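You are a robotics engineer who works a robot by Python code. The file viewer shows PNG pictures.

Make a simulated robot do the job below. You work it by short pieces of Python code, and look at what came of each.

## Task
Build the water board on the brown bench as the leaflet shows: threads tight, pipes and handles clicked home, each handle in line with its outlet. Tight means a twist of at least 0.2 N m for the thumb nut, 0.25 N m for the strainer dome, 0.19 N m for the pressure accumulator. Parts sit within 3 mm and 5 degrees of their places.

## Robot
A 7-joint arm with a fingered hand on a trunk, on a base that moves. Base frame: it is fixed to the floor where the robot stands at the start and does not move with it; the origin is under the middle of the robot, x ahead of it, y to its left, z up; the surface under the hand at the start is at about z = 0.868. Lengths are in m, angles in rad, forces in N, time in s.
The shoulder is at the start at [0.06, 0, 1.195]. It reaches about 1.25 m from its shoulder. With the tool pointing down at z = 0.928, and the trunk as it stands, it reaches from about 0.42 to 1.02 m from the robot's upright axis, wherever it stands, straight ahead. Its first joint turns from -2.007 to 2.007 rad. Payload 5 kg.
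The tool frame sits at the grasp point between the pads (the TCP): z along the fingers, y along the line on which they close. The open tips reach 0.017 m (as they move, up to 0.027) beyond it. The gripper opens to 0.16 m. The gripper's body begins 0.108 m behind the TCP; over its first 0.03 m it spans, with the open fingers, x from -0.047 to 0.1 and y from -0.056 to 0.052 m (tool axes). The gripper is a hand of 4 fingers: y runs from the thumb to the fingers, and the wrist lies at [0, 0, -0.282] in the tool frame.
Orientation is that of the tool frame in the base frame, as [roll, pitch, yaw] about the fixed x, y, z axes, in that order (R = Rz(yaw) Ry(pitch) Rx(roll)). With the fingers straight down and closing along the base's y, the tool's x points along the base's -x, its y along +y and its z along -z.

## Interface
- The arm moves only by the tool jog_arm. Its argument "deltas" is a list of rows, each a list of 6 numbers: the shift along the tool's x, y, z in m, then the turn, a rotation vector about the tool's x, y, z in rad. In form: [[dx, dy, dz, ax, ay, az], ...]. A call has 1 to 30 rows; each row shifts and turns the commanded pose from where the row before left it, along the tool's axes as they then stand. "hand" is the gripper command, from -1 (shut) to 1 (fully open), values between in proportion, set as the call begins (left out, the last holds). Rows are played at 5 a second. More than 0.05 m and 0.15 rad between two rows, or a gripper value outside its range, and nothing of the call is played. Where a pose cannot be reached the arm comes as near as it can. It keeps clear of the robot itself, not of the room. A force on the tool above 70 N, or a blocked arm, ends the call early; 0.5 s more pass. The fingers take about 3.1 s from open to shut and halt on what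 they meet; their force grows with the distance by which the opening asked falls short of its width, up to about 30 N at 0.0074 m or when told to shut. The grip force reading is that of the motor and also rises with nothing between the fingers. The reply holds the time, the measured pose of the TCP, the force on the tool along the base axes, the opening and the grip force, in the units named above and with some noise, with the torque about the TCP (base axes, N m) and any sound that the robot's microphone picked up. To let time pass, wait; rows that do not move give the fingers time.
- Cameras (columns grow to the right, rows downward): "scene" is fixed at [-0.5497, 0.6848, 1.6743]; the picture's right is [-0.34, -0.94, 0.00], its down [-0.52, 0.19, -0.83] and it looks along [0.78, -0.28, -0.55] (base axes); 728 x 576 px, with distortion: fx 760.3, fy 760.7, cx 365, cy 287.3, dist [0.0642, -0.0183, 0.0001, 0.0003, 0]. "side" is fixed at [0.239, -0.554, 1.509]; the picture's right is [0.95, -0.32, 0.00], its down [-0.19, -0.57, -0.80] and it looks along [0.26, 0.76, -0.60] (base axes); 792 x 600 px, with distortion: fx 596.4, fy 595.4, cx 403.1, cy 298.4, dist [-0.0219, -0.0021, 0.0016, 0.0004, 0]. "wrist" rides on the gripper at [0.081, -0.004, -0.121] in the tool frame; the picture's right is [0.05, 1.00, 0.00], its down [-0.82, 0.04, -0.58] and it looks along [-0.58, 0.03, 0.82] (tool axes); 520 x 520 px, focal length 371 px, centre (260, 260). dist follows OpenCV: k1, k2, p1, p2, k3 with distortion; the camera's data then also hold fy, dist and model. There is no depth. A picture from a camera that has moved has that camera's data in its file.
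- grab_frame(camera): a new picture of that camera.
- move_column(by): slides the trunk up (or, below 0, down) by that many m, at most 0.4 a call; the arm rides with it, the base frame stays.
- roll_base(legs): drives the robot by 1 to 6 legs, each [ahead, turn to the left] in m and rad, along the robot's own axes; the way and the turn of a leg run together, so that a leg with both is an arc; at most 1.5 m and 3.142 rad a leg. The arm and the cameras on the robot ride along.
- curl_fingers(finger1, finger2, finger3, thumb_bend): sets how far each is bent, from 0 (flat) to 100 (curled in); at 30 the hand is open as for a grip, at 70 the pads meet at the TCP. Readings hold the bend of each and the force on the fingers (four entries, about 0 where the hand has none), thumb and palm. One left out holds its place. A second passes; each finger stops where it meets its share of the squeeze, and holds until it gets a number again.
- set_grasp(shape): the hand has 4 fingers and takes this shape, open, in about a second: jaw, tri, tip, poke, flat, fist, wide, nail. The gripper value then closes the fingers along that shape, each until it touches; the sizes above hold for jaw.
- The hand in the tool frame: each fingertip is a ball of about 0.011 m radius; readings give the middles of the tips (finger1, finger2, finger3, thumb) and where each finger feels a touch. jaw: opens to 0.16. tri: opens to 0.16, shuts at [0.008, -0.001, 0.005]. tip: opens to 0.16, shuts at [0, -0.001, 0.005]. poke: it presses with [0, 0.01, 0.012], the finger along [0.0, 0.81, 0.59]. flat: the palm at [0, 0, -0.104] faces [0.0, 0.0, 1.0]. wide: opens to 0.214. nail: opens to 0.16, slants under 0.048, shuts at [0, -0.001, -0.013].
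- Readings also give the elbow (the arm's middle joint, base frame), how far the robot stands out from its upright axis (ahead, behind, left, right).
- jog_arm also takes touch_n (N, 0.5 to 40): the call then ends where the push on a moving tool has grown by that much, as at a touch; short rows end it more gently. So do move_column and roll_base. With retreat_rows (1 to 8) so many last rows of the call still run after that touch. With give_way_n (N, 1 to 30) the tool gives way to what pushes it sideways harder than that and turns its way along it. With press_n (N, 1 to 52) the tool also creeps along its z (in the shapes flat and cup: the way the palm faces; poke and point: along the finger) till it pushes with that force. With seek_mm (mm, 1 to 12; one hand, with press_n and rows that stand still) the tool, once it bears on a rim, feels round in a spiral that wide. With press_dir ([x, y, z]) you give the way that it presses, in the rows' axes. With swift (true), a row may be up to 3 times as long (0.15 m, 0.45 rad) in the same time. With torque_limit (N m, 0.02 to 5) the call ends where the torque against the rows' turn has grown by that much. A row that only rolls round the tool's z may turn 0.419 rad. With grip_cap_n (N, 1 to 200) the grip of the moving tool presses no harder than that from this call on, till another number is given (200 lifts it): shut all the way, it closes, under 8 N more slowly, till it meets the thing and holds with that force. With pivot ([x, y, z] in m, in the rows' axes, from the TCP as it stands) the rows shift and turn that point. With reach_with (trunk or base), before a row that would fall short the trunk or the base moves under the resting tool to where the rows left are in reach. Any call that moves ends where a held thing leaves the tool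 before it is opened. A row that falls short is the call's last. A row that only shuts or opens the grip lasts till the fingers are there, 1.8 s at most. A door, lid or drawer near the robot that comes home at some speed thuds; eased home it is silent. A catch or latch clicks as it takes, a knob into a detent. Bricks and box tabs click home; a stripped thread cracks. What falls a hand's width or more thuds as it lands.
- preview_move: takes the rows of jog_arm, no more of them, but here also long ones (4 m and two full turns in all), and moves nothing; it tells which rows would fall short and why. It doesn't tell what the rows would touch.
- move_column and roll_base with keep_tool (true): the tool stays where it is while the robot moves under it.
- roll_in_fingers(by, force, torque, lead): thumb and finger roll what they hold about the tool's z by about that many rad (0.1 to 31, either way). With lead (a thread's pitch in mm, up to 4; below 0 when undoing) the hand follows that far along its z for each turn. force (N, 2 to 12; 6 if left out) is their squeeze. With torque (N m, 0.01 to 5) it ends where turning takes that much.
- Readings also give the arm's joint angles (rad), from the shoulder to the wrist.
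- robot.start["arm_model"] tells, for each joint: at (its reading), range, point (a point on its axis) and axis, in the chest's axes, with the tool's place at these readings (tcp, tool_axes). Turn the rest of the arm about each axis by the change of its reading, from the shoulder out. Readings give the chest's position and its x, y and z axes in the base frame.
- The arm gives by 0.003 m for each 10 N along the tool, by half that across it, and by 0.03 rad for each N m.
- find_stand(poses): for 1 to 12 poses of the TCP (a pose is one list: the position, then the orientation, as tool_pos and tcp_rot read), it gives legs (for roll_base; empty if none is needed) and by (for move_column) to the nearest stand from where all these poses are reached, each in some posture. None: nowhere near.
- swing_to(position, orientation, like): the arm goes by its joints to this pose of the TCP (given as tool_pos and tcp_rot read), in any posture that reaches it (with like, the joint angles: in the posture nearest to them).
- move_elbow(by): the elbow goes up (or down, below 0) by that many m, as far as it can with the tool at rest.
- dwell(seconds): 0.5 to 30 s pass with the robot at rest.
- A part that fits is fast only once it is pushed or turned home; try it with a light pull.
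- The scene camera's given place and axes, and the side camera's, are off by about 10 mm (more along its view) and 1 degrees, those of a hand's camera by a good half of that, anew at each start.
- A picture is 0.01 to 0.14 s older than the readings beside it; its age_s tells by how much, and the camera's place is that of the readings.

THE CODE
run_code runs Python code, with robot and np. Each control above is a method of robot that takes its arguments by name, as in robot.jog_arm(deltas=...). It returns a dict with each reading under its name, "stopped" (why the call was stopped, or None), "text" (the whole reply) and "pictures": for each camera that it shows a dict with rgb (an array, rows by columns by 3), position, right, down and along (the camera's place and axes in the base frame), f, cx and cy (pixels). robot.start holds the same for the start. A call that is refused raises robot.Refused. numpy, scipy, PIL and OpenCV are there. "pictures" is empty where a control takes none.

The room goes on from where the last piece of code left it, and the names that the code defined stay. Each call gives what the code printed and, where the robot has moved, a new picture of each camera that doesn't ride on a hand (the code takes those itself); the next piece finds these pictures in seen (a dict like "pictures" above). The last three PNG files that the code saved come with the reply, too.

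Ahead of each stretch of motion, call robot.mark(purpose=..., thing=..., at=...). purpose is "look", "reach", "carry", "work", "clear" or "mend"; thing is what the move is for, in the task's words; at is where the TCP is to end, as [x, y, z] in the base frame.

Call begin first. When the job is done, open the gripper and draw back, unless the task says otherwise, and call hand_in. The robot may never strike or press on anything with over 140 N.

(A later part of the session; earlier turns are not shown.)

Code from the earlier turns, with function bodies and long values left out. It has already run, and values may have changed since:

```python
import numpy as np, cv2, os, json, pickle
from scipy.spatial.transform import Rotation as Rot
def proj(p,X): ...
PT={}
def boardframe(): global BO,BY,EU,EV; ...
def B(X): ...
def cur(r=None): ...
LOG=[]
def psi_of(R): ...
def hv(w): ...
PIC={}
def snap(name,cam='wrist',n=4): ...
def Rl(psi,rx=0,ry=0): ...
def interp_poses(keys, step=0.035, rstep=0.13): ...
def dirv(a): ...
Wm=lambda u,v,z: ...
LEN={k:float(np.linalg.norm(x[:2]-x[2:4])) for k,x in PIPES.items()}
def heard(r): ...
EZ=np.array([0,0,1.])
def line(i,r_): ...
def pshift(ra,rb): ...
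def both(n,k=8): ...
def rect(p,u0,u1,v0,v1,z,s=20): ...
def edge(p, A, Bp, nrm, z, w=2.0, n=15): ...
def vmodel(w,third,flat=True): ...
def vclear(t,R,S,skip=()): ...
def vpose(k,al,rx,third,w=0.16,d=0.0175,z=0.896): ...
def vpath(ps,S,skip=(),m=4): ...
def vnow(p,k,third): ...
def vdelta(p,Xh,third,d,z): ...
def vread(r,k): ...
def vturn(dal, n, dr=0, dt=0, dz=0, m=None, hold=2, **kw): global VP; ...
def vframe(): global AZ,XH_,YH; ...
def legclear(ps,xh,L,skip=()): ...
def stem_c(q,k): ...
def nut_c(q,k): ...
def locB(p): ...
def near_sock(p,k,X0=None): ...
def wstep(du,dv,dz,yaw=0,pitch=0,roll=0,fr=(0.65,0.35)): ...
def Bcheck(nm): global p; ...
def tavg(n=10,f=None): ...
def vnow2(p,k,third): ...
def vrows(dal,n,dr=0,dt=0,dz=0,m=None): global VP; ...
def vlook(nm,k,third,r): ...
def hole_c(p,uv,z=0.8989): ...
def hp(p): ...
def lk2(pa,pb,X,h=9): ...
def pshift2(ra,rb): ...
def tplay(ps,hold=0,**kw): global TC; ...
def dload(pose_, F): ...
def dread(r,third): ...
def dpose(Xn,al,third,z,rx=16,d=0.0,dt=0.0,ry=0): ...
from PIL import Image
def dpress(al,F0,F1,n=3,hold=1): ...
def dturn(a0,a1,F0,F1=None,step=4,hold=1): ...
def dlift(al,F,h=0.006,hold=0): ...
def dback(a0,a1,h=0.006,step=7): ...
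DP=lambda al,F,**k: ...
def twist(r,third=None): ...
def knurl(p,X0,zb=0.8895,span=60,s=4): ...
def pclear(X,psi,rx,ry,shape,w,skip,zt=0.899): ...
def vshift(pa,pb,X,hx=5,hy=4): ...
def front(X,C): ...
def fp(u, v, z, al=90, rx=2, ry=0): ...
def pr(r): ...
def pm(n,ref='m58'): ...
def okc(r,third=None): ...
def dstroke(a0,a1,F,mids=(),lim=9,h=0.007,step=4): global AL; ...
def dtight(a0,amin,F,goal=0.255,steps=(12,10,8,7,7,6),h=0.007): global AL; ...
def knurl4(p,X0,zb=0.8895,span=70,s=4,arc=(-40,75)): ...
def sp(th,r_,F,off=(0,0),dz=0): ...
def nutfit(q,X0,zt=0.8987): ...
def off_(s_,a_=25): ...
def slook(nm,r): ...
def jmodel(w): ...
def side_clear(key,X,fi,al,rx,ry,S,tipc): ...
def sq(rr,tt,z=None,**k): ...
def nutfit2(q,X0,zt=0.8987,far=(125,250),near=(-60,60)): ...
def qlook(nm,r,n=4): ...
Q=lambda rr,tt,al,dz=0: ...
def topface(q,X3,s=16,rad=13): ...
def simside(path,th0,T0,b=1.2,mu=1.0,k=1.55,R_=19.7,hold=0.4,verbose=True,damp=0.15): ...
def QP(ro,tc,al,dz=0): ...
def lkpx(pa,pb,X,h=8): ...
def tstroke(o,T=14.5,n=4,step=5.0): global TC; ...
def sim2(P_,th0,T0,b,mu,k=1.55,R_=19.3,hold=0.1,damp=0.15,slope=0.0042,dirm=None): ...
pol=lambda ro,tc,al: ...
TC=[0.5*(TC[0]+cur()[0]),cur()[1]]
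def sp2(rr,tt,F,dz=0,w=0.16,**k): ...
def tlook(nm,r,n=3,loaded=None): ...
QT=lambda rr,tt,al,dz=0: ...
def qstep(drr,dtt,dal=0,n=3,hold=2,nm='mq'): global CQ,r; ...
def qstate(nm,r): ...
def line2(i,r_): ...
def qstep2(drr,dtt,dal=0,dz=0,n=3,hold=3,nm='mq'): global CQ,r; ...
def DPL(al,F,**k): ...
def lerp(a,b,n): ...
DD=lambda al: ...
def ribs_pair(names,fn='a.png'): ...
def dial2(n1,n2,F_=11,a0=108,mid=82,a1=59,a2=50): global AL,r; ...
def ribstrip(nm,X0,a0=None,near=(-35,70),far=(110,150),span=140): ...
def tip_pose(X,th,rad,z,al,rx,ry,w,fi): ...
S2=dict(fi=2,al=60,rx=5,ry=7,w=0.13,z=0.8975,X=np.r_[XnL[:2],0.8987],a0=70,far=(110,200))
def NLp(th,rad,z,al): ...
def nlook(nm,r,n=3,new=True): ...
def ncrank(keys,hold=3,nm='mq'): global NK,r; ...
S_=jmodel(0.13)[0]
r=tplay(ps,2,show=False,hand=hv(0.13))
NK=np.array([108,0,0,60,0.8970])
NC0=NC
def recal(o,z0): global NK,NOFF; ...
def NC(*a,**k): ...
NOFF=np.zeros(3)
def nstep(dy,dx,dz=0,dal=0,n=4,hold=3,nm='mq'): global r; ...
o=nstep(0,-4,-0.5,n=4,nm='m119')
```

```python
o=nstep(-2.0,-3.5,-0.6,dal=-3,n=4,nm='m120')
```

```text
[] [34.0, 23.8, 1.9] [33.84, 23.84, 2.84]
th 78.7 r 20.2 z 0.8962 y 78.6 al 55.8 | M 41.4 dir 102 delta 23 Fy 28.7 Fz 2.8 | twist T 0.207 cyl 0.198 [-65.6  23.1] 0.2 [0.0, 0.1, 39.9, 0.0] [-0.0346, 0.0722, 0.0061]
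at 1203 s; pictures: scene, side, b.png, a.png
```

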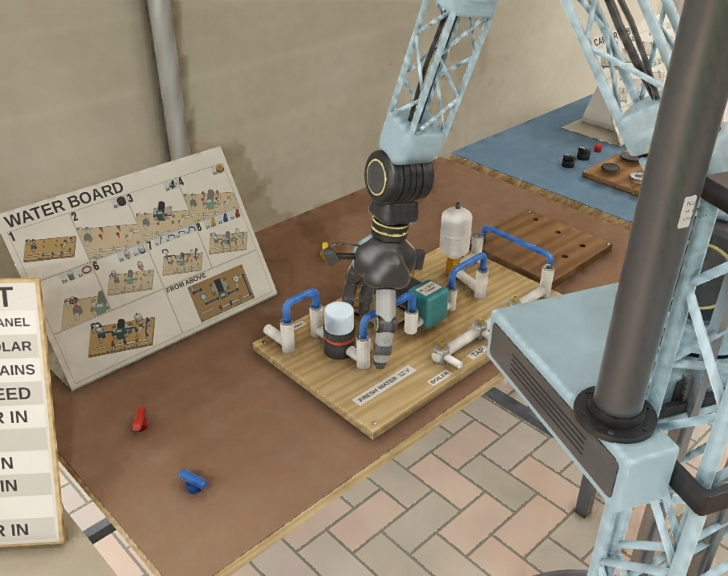

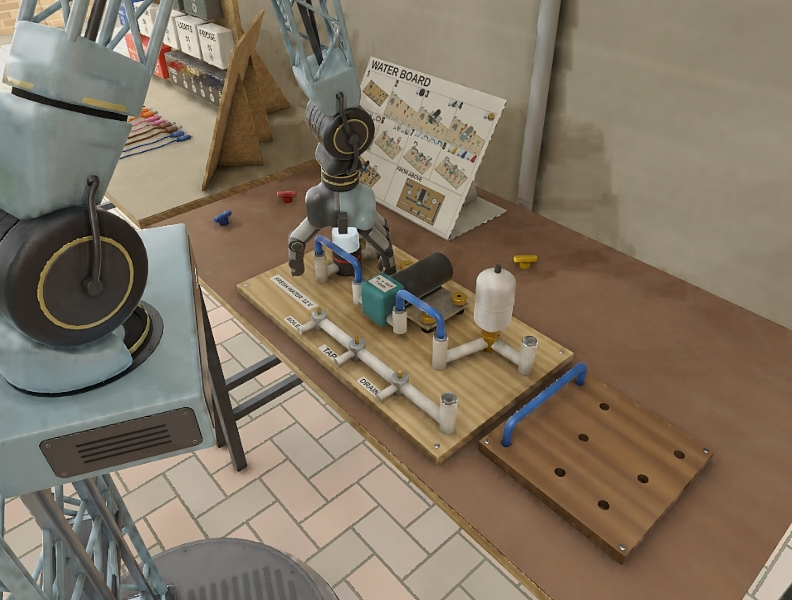

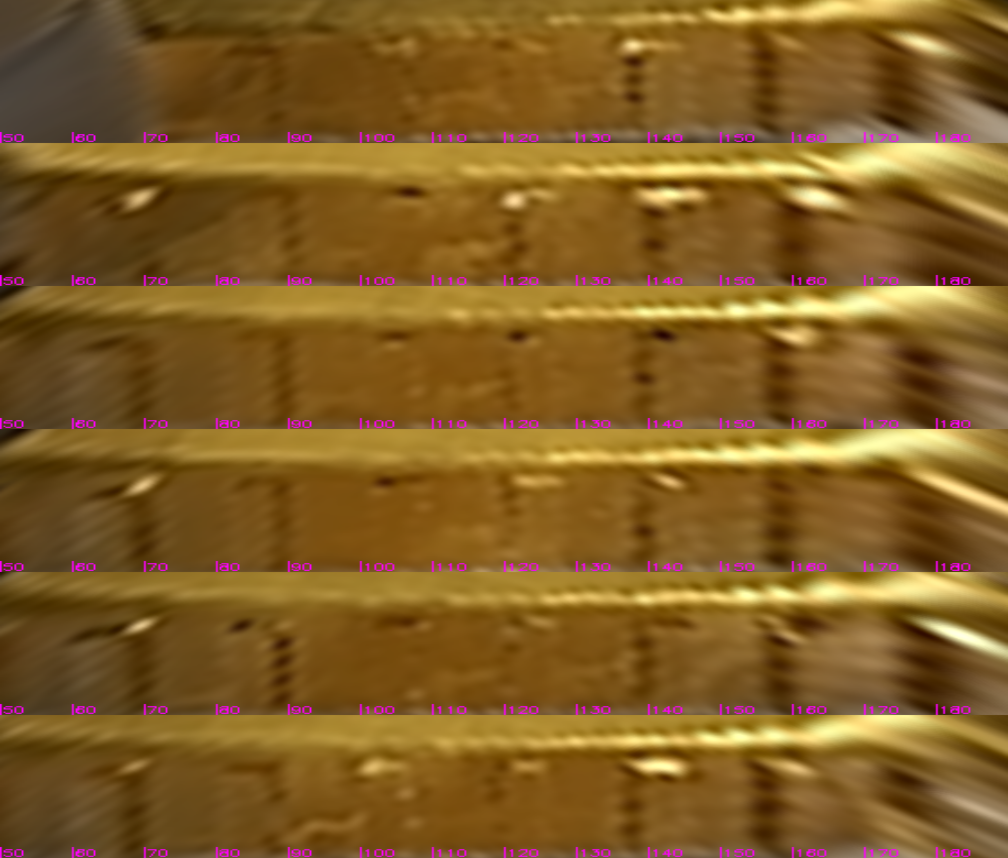

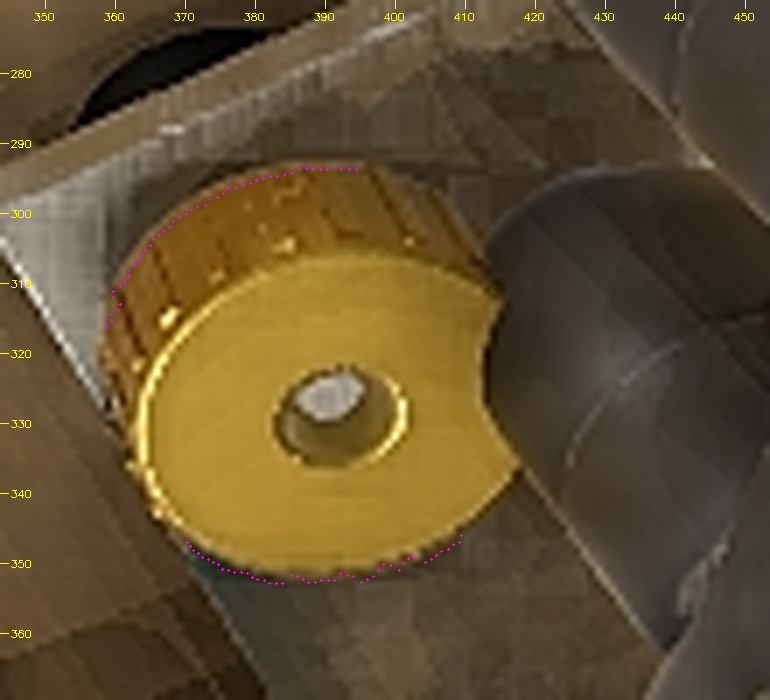

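```python
print(line2(0,r)); o=nstep(-2.0,-3.3,-0.6,dal=-4,n=4,nm='m121'); print(line2(0,r), proj(PIC['m121'],S2['X']))
```

```text
0 t1203 NL jaw w131 al56 rx3 ry8 f2 th76 r20.3 z0.8973 F(-9,41,3) tw0.27 ff[0, 0, 39, 0]
[] [38.3, 21.2, 2.2] [37.36, 21.77, 3.07]
th 70.2 r 19.7 z 0.8968 y 78.6 al 52.3 | M 43.2 dir 97 delta 27 Fy 30.8 Fz 3.1 | twist T 0.316 cyl 0.237 [-63.6  21.7] 0.17 [0.1, 0.0, 41.7, 0.0] [-0.0343, 0.0717, 0.0062]
0 t1205 NL jaw w131 al52 rx3 ry8 f2 th71 r20.3 z0.8971 F(-5,43,3) tw0.34 ff[0, 0, 41, 0] [392.749  328.0292]
at 1205 s; pictures: scene, side, b.png, a.png
```

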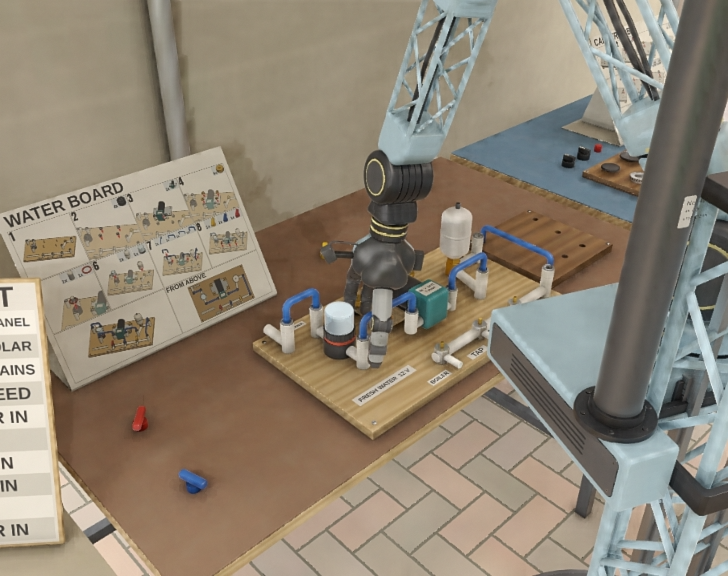

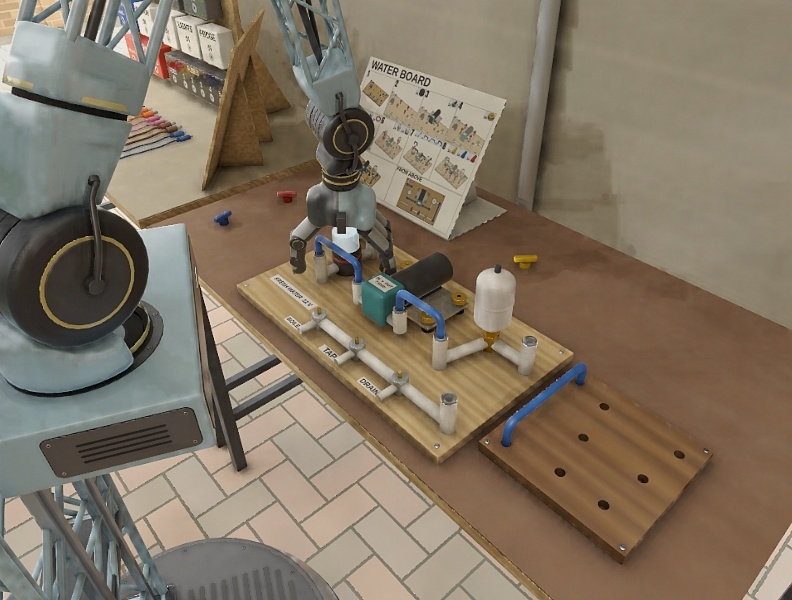

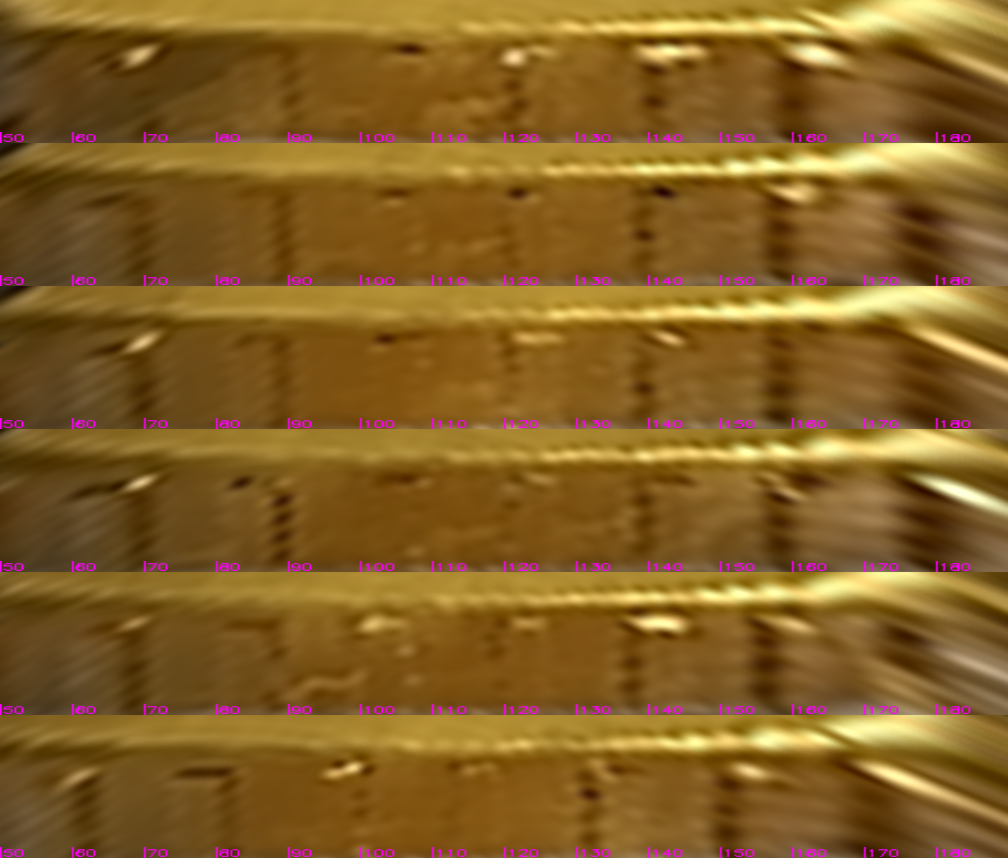

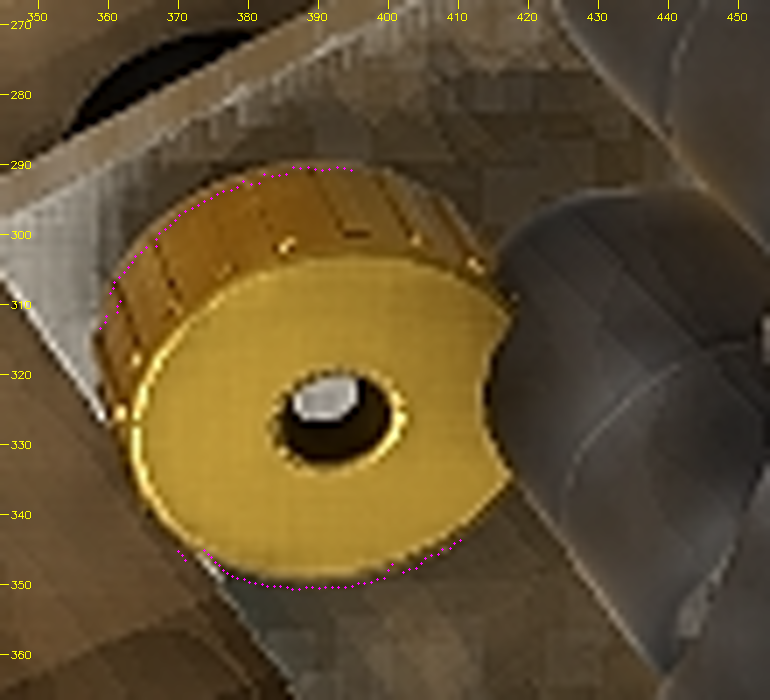

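```python
print(vclear(*cur(r),S_,('stNL','plate')))
o=nstep(-0.3,-3.0,-0.3,dal=-1.5,n=4,nm='m122'); print(line2(0,r), proj(PIC['m122'],S2['X']))
```

```text
(10.8, 'motor', (-30, 85, -16))
['heard: snap'] [3.4, -1.8, 8.2] [0.03, 5.04, 5.59]
th -46.3 r 17.4 z 0.8971 y 72.7 al 46.2 | M 5.0 dir 156 delta -157 Fy -1.7 Fz 5.6 | twist T -0.343 cyl -0.024 [-65.2  23.5] 0.23 [0.0, 10.5, 2.3, 0.0] [-0.0244, 0.0779, 0.004]
0 t1207 NL jaw w128 al46 rx4 ry6 f1 th89 r16.0 z0.9024 F(-5,2,6) tw-0.34 ff[0, 10, 2, 0] [437.6168 283.5825]
at 1207 s; pictures: scene, side, b.png, a.png
```

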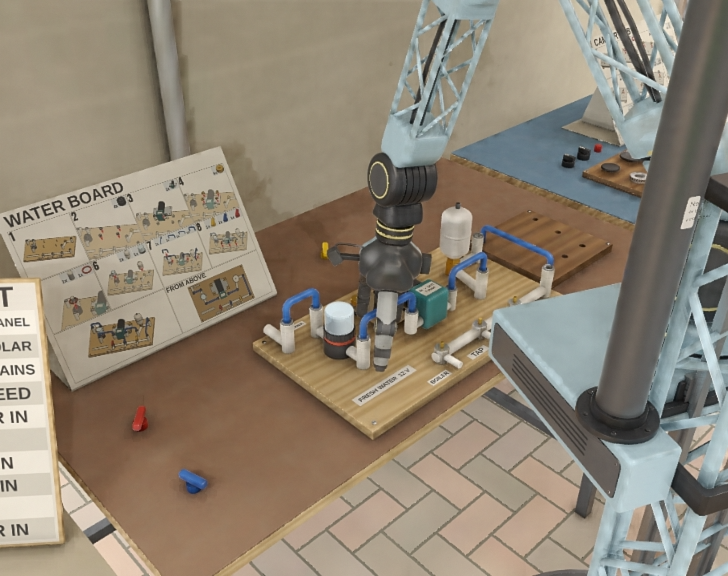

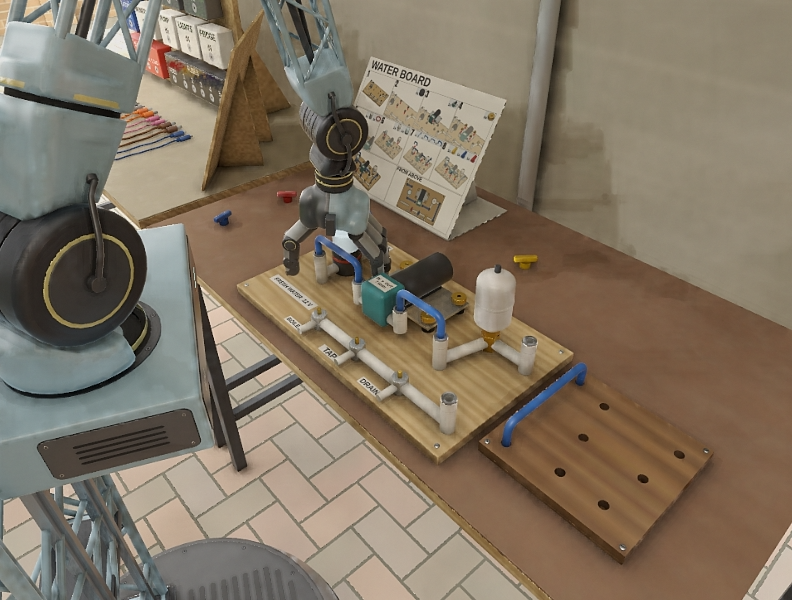

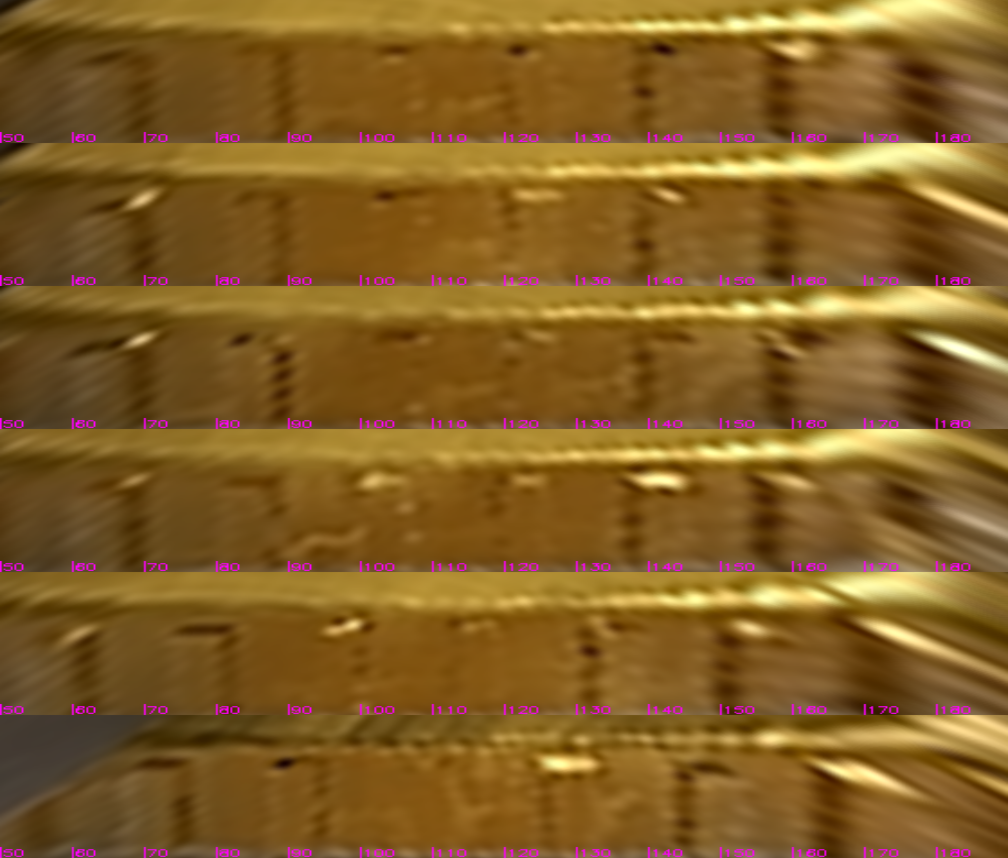

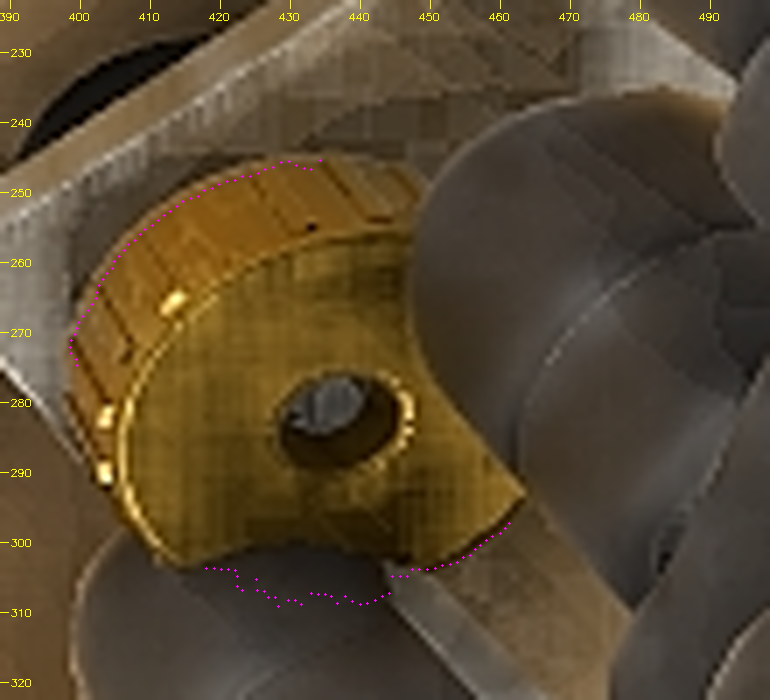

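```python
t_,R_=cur(r); print(vclear(t_,R_,S_,('stNL','plate')), vclear(t_,R_,S_,('stNL','plate','pipeA')), B(t_)-B(TC[0]))
tt,Rt=TC
ps=[(tt+(t_-tt)*0.5+EZ*0.002,Rt),(t_+EZ*0.004,Rt),(t_+EZ*0.012,Rt)]
away=-0.3*EU+0.5*EV
ps+=[(t_+EZ*h+away*s,Rt) for h,s in ((0.022,0.003),(0.036,0.008),(0.052,0.012),(0.068,0.014),(0.078,0.014))]
print([vclear(t,R,S_,('stNL','plate'))[:2] for t,R in ps])
robot.mark(purpose='clear',thing='near-left thumb nut',at=[float(x) for x in ps[-1][0]])
r=tplay(ps,1,show=False,hand=hv(0.13)); pr(r); print(heard(r)); both('m123'); pm('m123','m63'); print(pshift2('pB3','m123'))
Image.fromarray(PIC['m123']['rgb'] if 'm123' in PIC else snap('m123','wrist',3)['rgb']).resize((1040,1040),Image.BICUBIC).save('c.png')
```

```text
(0.8, 'head', (-30, 82, -43)) (0.8, 'head', (-30, 82, -43)) [1.2456 0.5327 5.0087]
[(-2.3, 'head'), (-2.0, 'head'), (-0.9, 'head'), (1.9, 'head'), (6.6, 'head'), (12.5, 'head'), (19.0, 'head'), (25.3, 'head')]
Fu -0.8 Fv 0.1 Fz -0.1 [0.1, 0.0, 0.1, 0.1, 0.1, 0.1] None None
['stops so far: 1, the hardest at 86 N']
[-0.44 -0.28  0.93] [-0.37 -0.36  0.99] [-0.45 -0.2   0.96] [-0.01 -0.3   0.89] [0.05 0.   0.98] [-0.01  0.03  0.98]
pB3 -> m123
   label side [-0.74 -0.1   0.98] scene [-0.87 -0.17  0.99]
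      pL side [-0.74 -0.09  0.95] scene [-1.23 -0.27  0.98]
 headlow side [-1.08 -0.03  0.96] scene [-1.07 -0.06  0.97]
      v1 side [ 0.02 -0.02  0.99] scene [-0.04  0.04  0.99]
None
at 1209 s; pictures: scene, side, c.png
```

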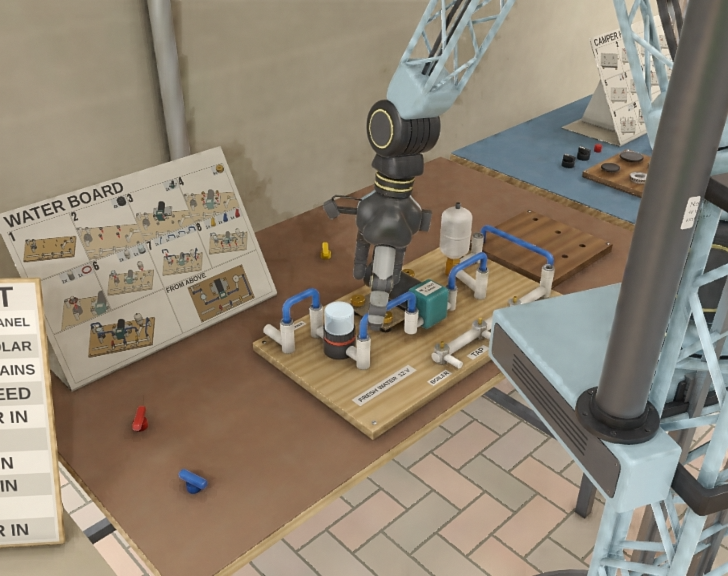

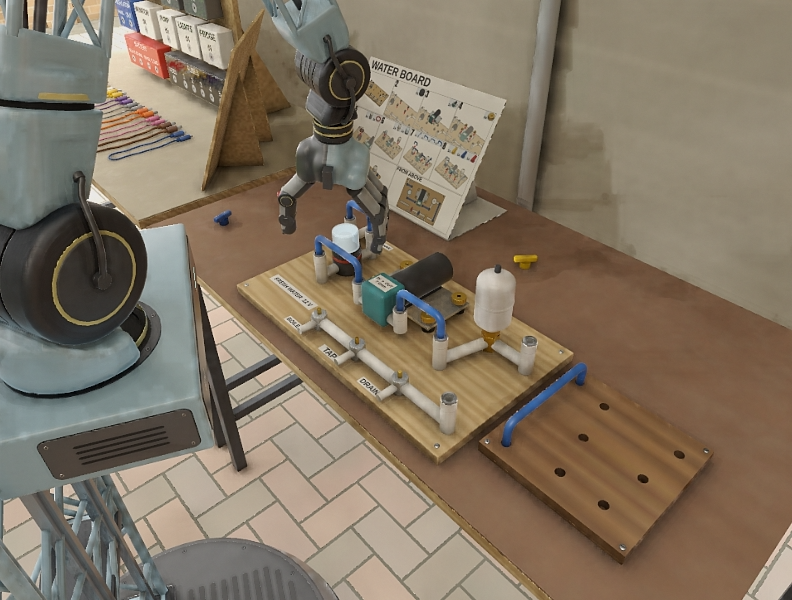

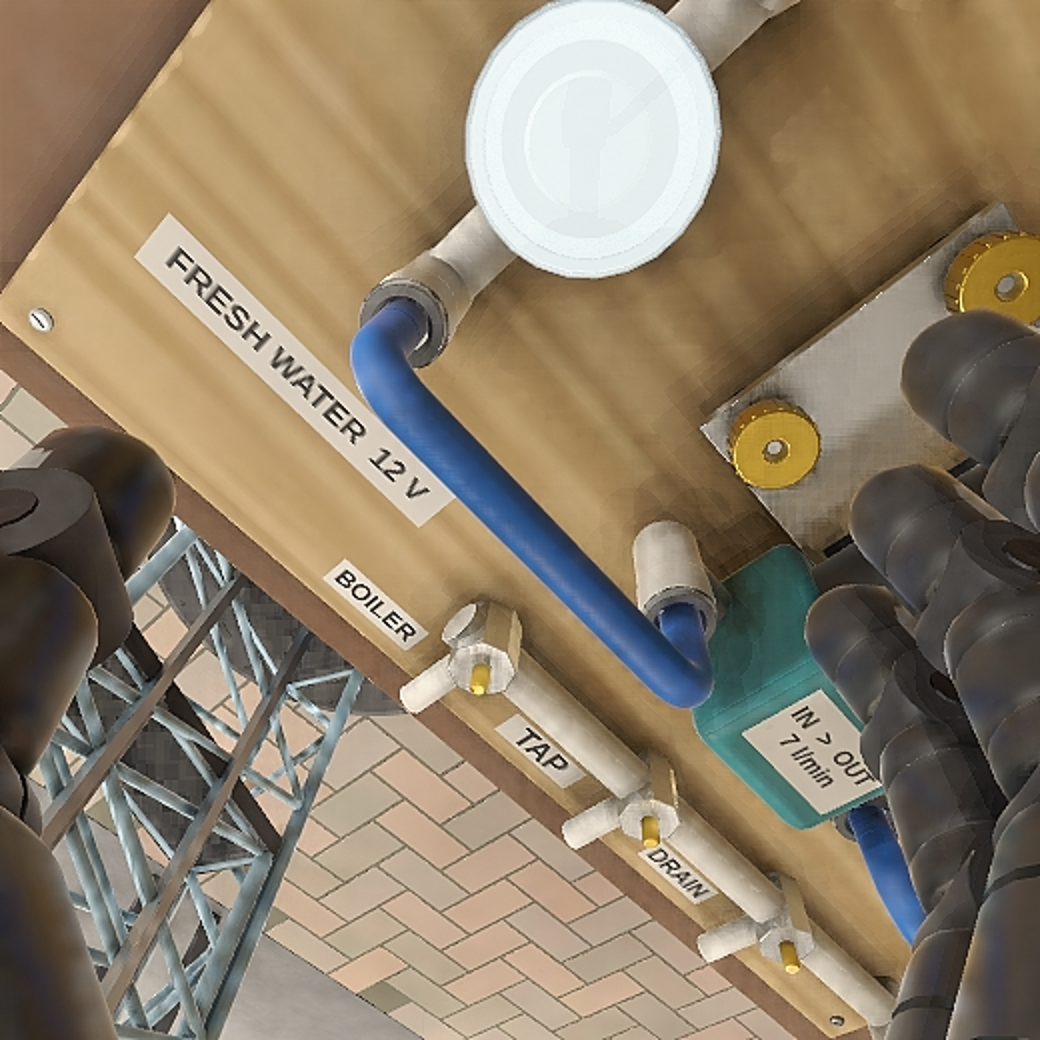

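```python
for i,x in enumerate(LOG):
    h=[l for l in x['text'].split('\n') if l.startswith('heard')]
    if h and x['time']>640: print(line(i,x),h)
```

```text
253 t739 (-199,95,971) psi-68 tilt3 jaw w9 g26 F4 Tz0.05 8: the force on the tool chang ['heard: snap']
289 t802 (-134,-26,969) psi-68 tilt2 jaw w8 g26 F8 Tz0.05  ['heard: snap']
290 t803 (-134,-27,971) psi-68 tilt2 jaw w8 g25 F1 Tz0.03  ['heard: pop']
295 t811 (-109,-26,966) psi-68 tilt0 jaw w11 g24 F3 Tz0.03 7: the force on the tool chang ['heard: snap']
296 t812 (-110,-27,971) psi-68 tilt0 jaw w11 g24 F-2 Tz0.02  ['heard: pop']
298 t814 (-108,-26,968) psi-68 tilt0 jaw w11 g24 F3 Tz0.04  ['heard: snap']
307 t820 (-110,-27,956) psi-68 tilt0 jaw w5 g24 F-2 Tz0.02  ['heard: pop']
312 t827 (-110,-26,977) psi-68 tilt0 jaw w3 g5 F8 Tz0.03  ['heard: snap']
313 t829 (-108,-27,971) psi-68 tilt0 jaw w17 g0 F1 Tz-0.01  ['heard: pop']
344 t892 (-9,-36,926) psi-10 tilt15 jaw w159 g0 F9 Tz0.11  ['heard: snap']
361 t922 (97,-26,969) psi-66 tilt1 jaw w8 g15 F4 Tz-0.02  ['heard: snap']
363 t924 (98,-26,973) psi-66 tilt1 jaw w8 g16 F-0 Tz-0.03  ['heard: pop']
364 t926 (98,-26,968) psi-66 tilt1 jaw w8 g22 F5 Tz-0.01  ['heard: snap']
396 t990 (-60,-66,926) psi-56 tilt15 jaw w160 g0 F6 Tz-0.16  ['heard: pop']
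423 t1048 (78,-89,920) psi-67 tilt2 jaw w159 g0 F1 Tz0.05  ['heard: snap']
424 t1050 (72,-83,920) psi-67 tilt2 jaw w160 g0 F1 Tz-0.04  ['heard: pop']
506 t1207 (-123,-22,912) psi-110 tilt7 jaw w128 g0 F8 Tz-0.02  ['heard: snap']
at 1209 s; pictures: none, as the robot has not moved
```

```python
ks=[k[:-1] for k in PIC if k.endswith('s') and k[:-1]+'c' in PIC]
print(ks)
for k in ks:
    if k[0] in 'pm':
        try:
            o=[lk2(PIC['pB3'+c],PIC[k+c],X) for c in 'sc' for X in (Wm(0,-19,0.947),PT['pL']-EZ*0.025,Wm(-31,-44,0.890))]
            o=np.array([x for x in o if x[2]>0.93]); print(k,PIC[k+'s'].get('time',''),np.round(np.median(o[:,:2],0),2) if len(o) else None,len(o))
        except Exception as e: print(k,'err',e)
print(LEN, [ (k,np.round(B(PT[k]),1)) for k in ('sStrOut','pL','pR2','sAccIn','sAccOut','sMan')])
```

```text
['n4', 'n2', 'n1', 'm0', 'm8', 'm9', 'm10', 'm11', 'm17', 'm22', 'm23', 'pB3', 'pB4', 'pB5', 'pB6', 'm44', 'm45', 'm56', 'm57', 'm81', 'm82', 'm123']
m0  [-0.96 -0.48] 6
m8  [-1.1  -0.42] 6
m9  [-1.31 -0.18] 4
m10  [-1.18 -0.25] 5
m11  [-0.74 -0.03] 5
m17  [-0.87 -0.02] 2
m22  [-0.16 -0.14] 3
m23  [ 0.   -0.03] 5
pB3  [0. 0.] 6
pB4  [ 0.   -0.01] 5
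pB5  [-0.03  0.01] 5
pB6  [-0.04 -0.01] 5
m44  [ 0.46 -0.36] 4
m45  [ 0.8 -0.1] 5
m56  [ 0.06 -0.39] 1
m57  [ 0.3  -0.13] 2
m81  [-0.84 -0.45] 2
m82  [-0.7  -0.34] 2
m123  [-0.97 -0.1 ] 6
{'C': 0.06514437280079621, 'B': 0.08970004576990884, 'A': 0.1148613234533759, 'L': 0.16959537037937306} [('sStrOut', array([-167.1,  -26.1,  929. ])), ('pL', array([-52.1, -27. , 928. ])), ('pR2', array([ 51.8, -27. , 929. ])), ('sAccIn', array([141.1, -27.1, 929. ])), ('sAccOut', array([237.8,  62.8, 929. ])), ('sMan', array([ 237.6, -106.7,  929. ]))]
at 1209 s; pictures: none, as the robot has not moved
```

```python
def f3(u,v,z,al,rx=0,ry=-2,w=0.13):
    R=Rl(al-156.7,rx,ry); return Wm(u,v,z)-R@np.array([-0.03,w/2+0.011,0.006]),R
for al in (75,82,88):
  for v in (34,42,50):
    print(al,v,[vclear(*f3(u,v,0.917,al),S_,sk)[:2] for u,sk in ((-46,()),(-37,('motor',)))])
for X,nm in ((Wm(-80,108,0.884),'FLcorner'),(Wm(-80,8,0.884),'NLcorner'),(Wm(80,8,0.884),'NRc'),(Wm(80,108,0.884),'FRc'),(PT['pR2']-EZ*0.025,'pR')):
    print(nm,[lk2(PIC['pB3'+c],PIC['m123'+c],X) for c in 'sc'])
print(B(TC[0]+TC[1]@np.array([-0.03,0.076,0.006])))
```

```text
75 34 [(6.0, 'motor'), (6.1, 'stNL')]
75 42 [(6.0, 'motor'), (10.3, 'stNL')]
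75 50 [(6.0, 'motor'), (16.2, 'stNL')]
82 34 [(5.8, 'stNL'), (5.2, 'stNL')]
82 42 [(6.0, 'motor'), (8.1, 'stNL')]
82 50 [(6.0, 'motor'), (13.4, 'stNL')]
88 34 [(5.2, 'stNL'), (3.9, 'v1s')]
88 42 [(6.0, 'motor'), (0.7, 'v1s')]
88 50 [(6.0, 'motor'), (0.6, 'v1s')]
FLcorner [array([-0.73,  0.03,  0.95]), array([0.09, 0.04, 0.94])]
NLcorner [array([-1.01, -0.19,  0.97]), array([-0.46,  0.1 ,  0.86])]
NRc [array([-0.9 , -0.09,  0.94]), array([-0.83, -0.22,  0.83])]
FRc [array([-0.35,  0.23,  0.93]), array([-0.16, -0.2 ,  0.82])]
pR [array([-0.99, -0.18,  0.95]), array([-0.6 ,  0.03,  0.9 ])]
[-54.037   17.4412 973.3087]
at 1209 s; pictures: none, as the robot has not moved
```

```python
ps=interp_poses([TC,f3(-52,34,0.968,62,rx=2,ry=2),f3(-49,42,0.942,75),f3(-46,42,0.921,78),f3(-41,42,0.917,78)],step=0.018,rstep=0.11)
cl=[vclear(t,R,S_,())[:2] for t,R in ps]; print(cl); assert min(c[0] for c in cl[:-2])>3
robot.mark(purpose='mend',thing='pump',at=[float(x) for x in f3(-32,42,0.917,78)[0]])
ps+=[f3(u,42,0.917,78) for u in (-38,-35.5,-33.5)]
r=tplay(ps,3,show=False); pr(r); print(heard(r))
def pm2(n,ref='pB3'):
    both(n,10)
    for nm,X in (('label',Wm(0,-19,0.947)),('pL',PT['pL']-EZ*0.025),('pR',PT['pR2']-EZ*0.025),('headlow',Wm(-31,-44,0.890)),('NRc',Wm(80,8,0.884)),('FRc',Wm(80,108,0.884))):
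        print('%8s'%nm,*[lk2(PIC[ref+c],PIC[n+c],X) for c in 'sc'])
pm2('m124'); PU=-33.5
```

```text
[(26.8, 'head'), (28.4, 'head'), (29.0, 'head'), (29.1, 'head'), (22.6, 'motor'), (14.4, 'motor'), (7.4, 'motor'), (1.0, 'motor')]
Fu -6.9 Fv 0.9 Fz 1.4 [0.0, 0.0, 0.0, 0.0, 0.0, 0.0] None None
['stops so far: 1, the hardest at 86 N']
   label [-0.55 -0.55  0.97] [-0.8  -0.55  0.72]
      pL [-0.47 -0.42  0.94] [-1.49 -0.6   0.74]
      pR [-1.03 -0.22  0.92] [-0.77 -0.22  0.87]
 headlow [-0.94 -0.22  0.93] [39.2   0.96 -0.49]
     NRc [-0.75 -0.24  0.94] [-1.01 -0.53  0.8 ]
     FRc [-0.34  0.14  0.92] [3.88 8.87 0.19]
at 1212 s; pictures: scene, side
```

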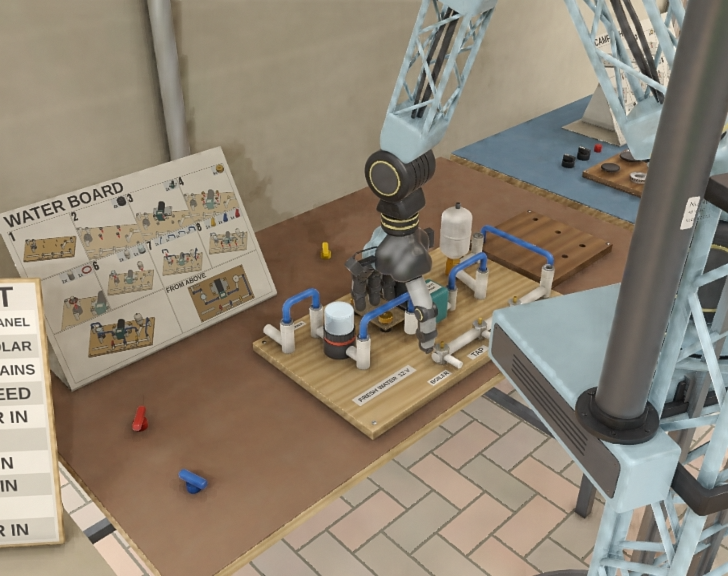

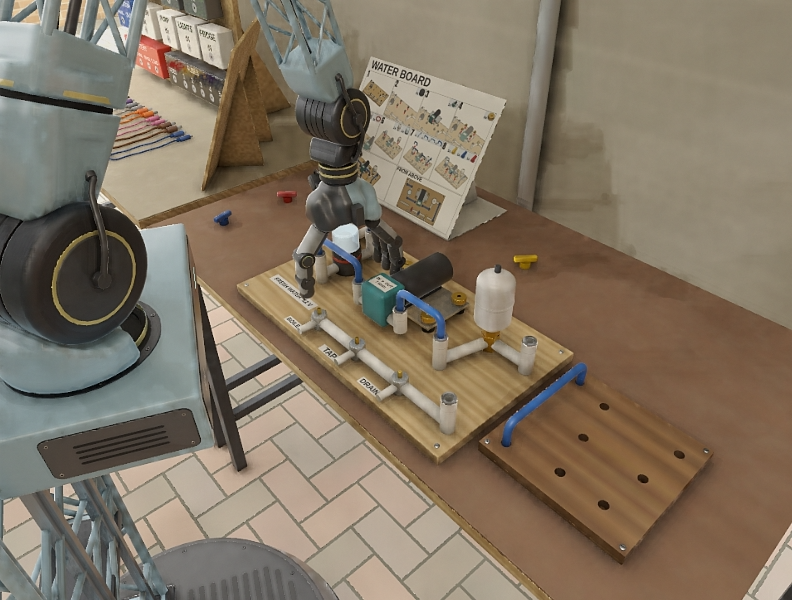

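```python
def ppush(du,nm,n=2):
    global PU,r
    r=tplay([f3(PU+du*k/n,42,0.917,78) for k in range(1,n+1)],3,show=False); PU+=du; pr(r); print(heard(r)); pm2(nm,'m124')
ppush(3,'m125')
```

```text
Fu -11.9 Fv 1.1 Fz 2.1 [0.1, 0.0, 0.0, 0.0, 0.1, 0.1] None None
['stops so far: 1, the hardest at 86 N']
   label [0.02 0.01 0.99] [ 0.41 -0.06  0.97]
      pL [ 0.11 -0.03  0.96] [0.49 0.07 0.93]
      pR [ 0.01 -0.02  0.99] [-0.11 -0.11  0.98]
 headlow [-0.01  0.05  1.  ] [2.22 0.1  0.97]
     NRc [ 0.05 -0.02  1.  ] [-0.01  0.04  0.99]
     FRc [0.01 0.   1.  ] [ 1.81 -0.15  0.97]
at 1213 s; pictures: scene, side
```

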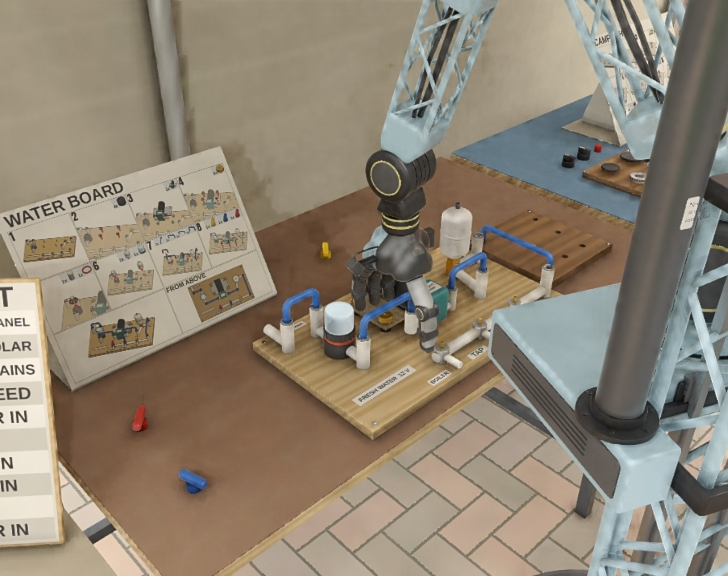

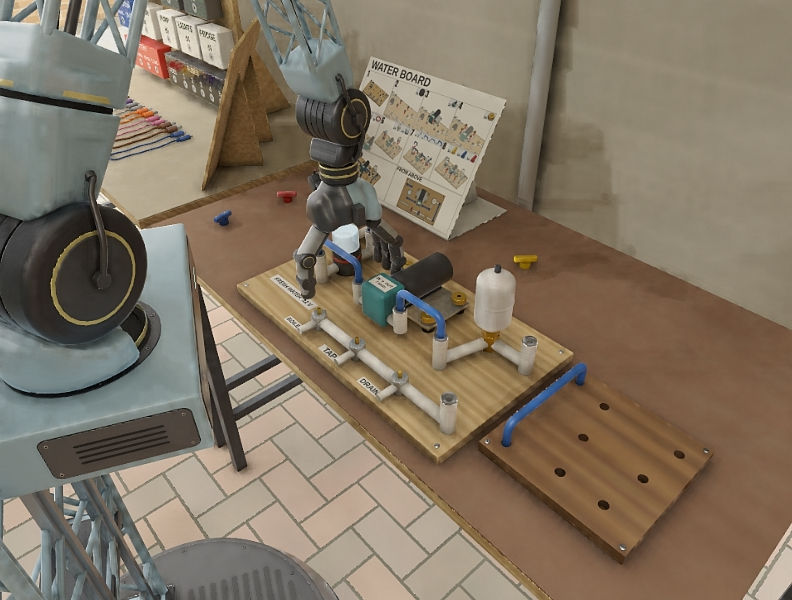

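```python
def sshift(n,ref='m124'):
    snap(n+'s','side',8); o=np.array([lk2(PIC[ref+'s'],PIC[n+'s'],X) for X in (Wm(0,-19,0.947),PT['pR2']-EZ*0.025,Wm(-31,-44,0.890),Wm(80,8,0.884),Wm(80,108,0.884))]); return o
for it in range(7):
    s_=0 if it==0 else sh
    du=1.0 if s_<0.1 else max(0.4,0.68-s_)
    r=tplay([f3(PU+du,42,0.917,78)],2,show=False); PU+=du; F=np.array(r['wrist_force']); o=sshift('m126'); sh=o[:3,0].mean()
    print(round(PU,1),'Fu %.1f'%(F@EU),o[:,:2].tolist(),[h for h in heard(r) if 'heard' in h])
    if sh>0.5 or -F@EU>22: break
```

```text
-29.5 Fu -9.8 [[0.05, -0.0], [0.04, -0.03], [0.08, -0.01], [0.05, 0.01], [0.02, -0.01]] []
-28.5 Fu -13.5 [[0.07, -0.01], [0.1, -0.06], [0.16, 0.01], [0.1, 0.02], [0.09, -0.06]] []
-27.9 Fu -12.2 [[0.13, -0.01], [0.05, -0.03], [0.15, 0.03], [0.11, 0.03], [0.04, -0.05]] []
-27.4 Fu -12.3 [[0.15, -0.01], [0.28, -0.04], [0.46, -0.07], [0.18, 0.05], [-0.01, -0.01]] []
-27.0 Fu -13.4 [[0.18, 0.01], [0.35, 0.0], [0.47, -0.07], [0.26, 0.05], [0.03, -0.03]] []
-26.6 Fu -14.6 [[0.2, 0.01], [0.36, 0.08], [0.52, -0.08], [0.28, 0.08], [0.02, -0.0]] []
-26.2 Fu -25.9 [[0.25, 0.0], [0.36, -0.04], [0.48, -0.07], [0.3, 0.15], [0.04, -0.05]] []
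at 1218 s; pictures: scene, side
```

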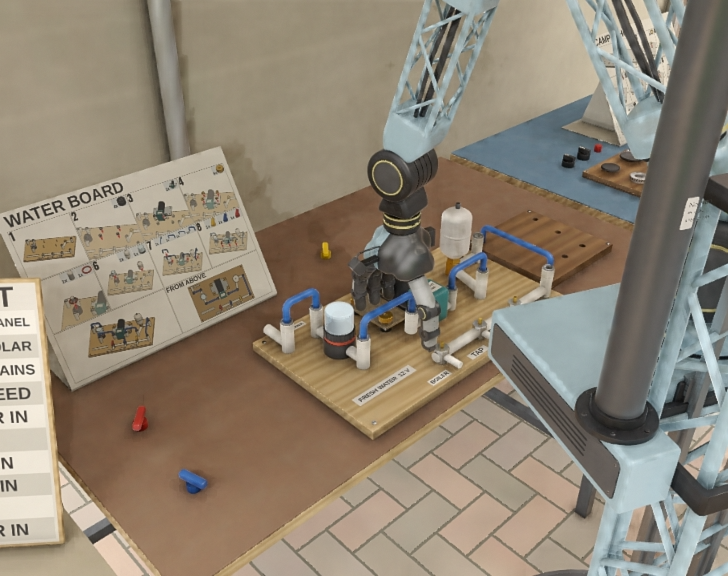

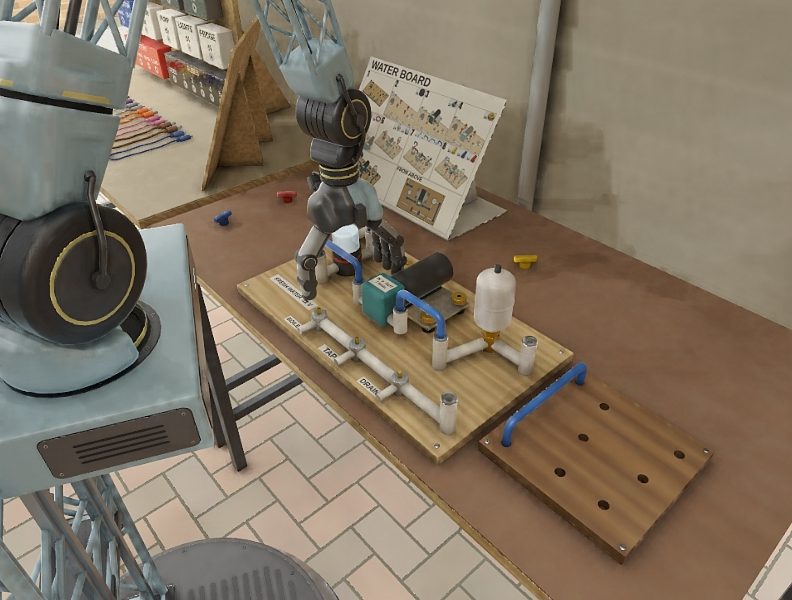

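```python
for x in LOG[-3:]:
    t_,R_=cur(x); F=np.array(x['wrist_force']); print(np.round(R_.T@F,1),np.round(R_.T@np.array(x['ft_torque']),2),x['finger forces'],x.get('touch'),x.get('mean force'),np.round(B(t_),1),round(psi_of(R_)+156.7,1))
print(vclear(t_,R_,S_,('motor',)), vclear(t_,R_,S_,('motor','v1s','stNL')))
q=snap('m126','wrist',3); Image.fromarray(q['rgb']).resize((1040,1040),Image.BICUBIC).save('c.png')
```

```text
[13.6  0.3 -2.4] [-0.06 -0.34 -0.81] [0.0, 0.1, 0.1, 0.0, 0.0, 0.0] None [-5.61, 17.24, 3.03] [-79.7 -25.5 923.7] 80.6
[14.7 -0.3 -2.5] [-0.1  -0.38 -0.88] [0.1, 0.0, 0.1, 0.0, 0.0, 0.0] None [-6.23, 18.94, 3.51] [-79.4 -25.8 923.8] 80.7
[25.7 -2.8 -3.5] [-0.53  0.46 -2.07] [0.1, 0.0, 0.1, 0.1, 0.0, 0.0] None [-6.23, 19.34, 3.16] [-78.5 -25.3 924.6] 81.1
(13.0, 'stNL', (0, 76, 6)) (15.8, 'v1', (0, -78, 4))
at 1218 s; pictures: c.png
```

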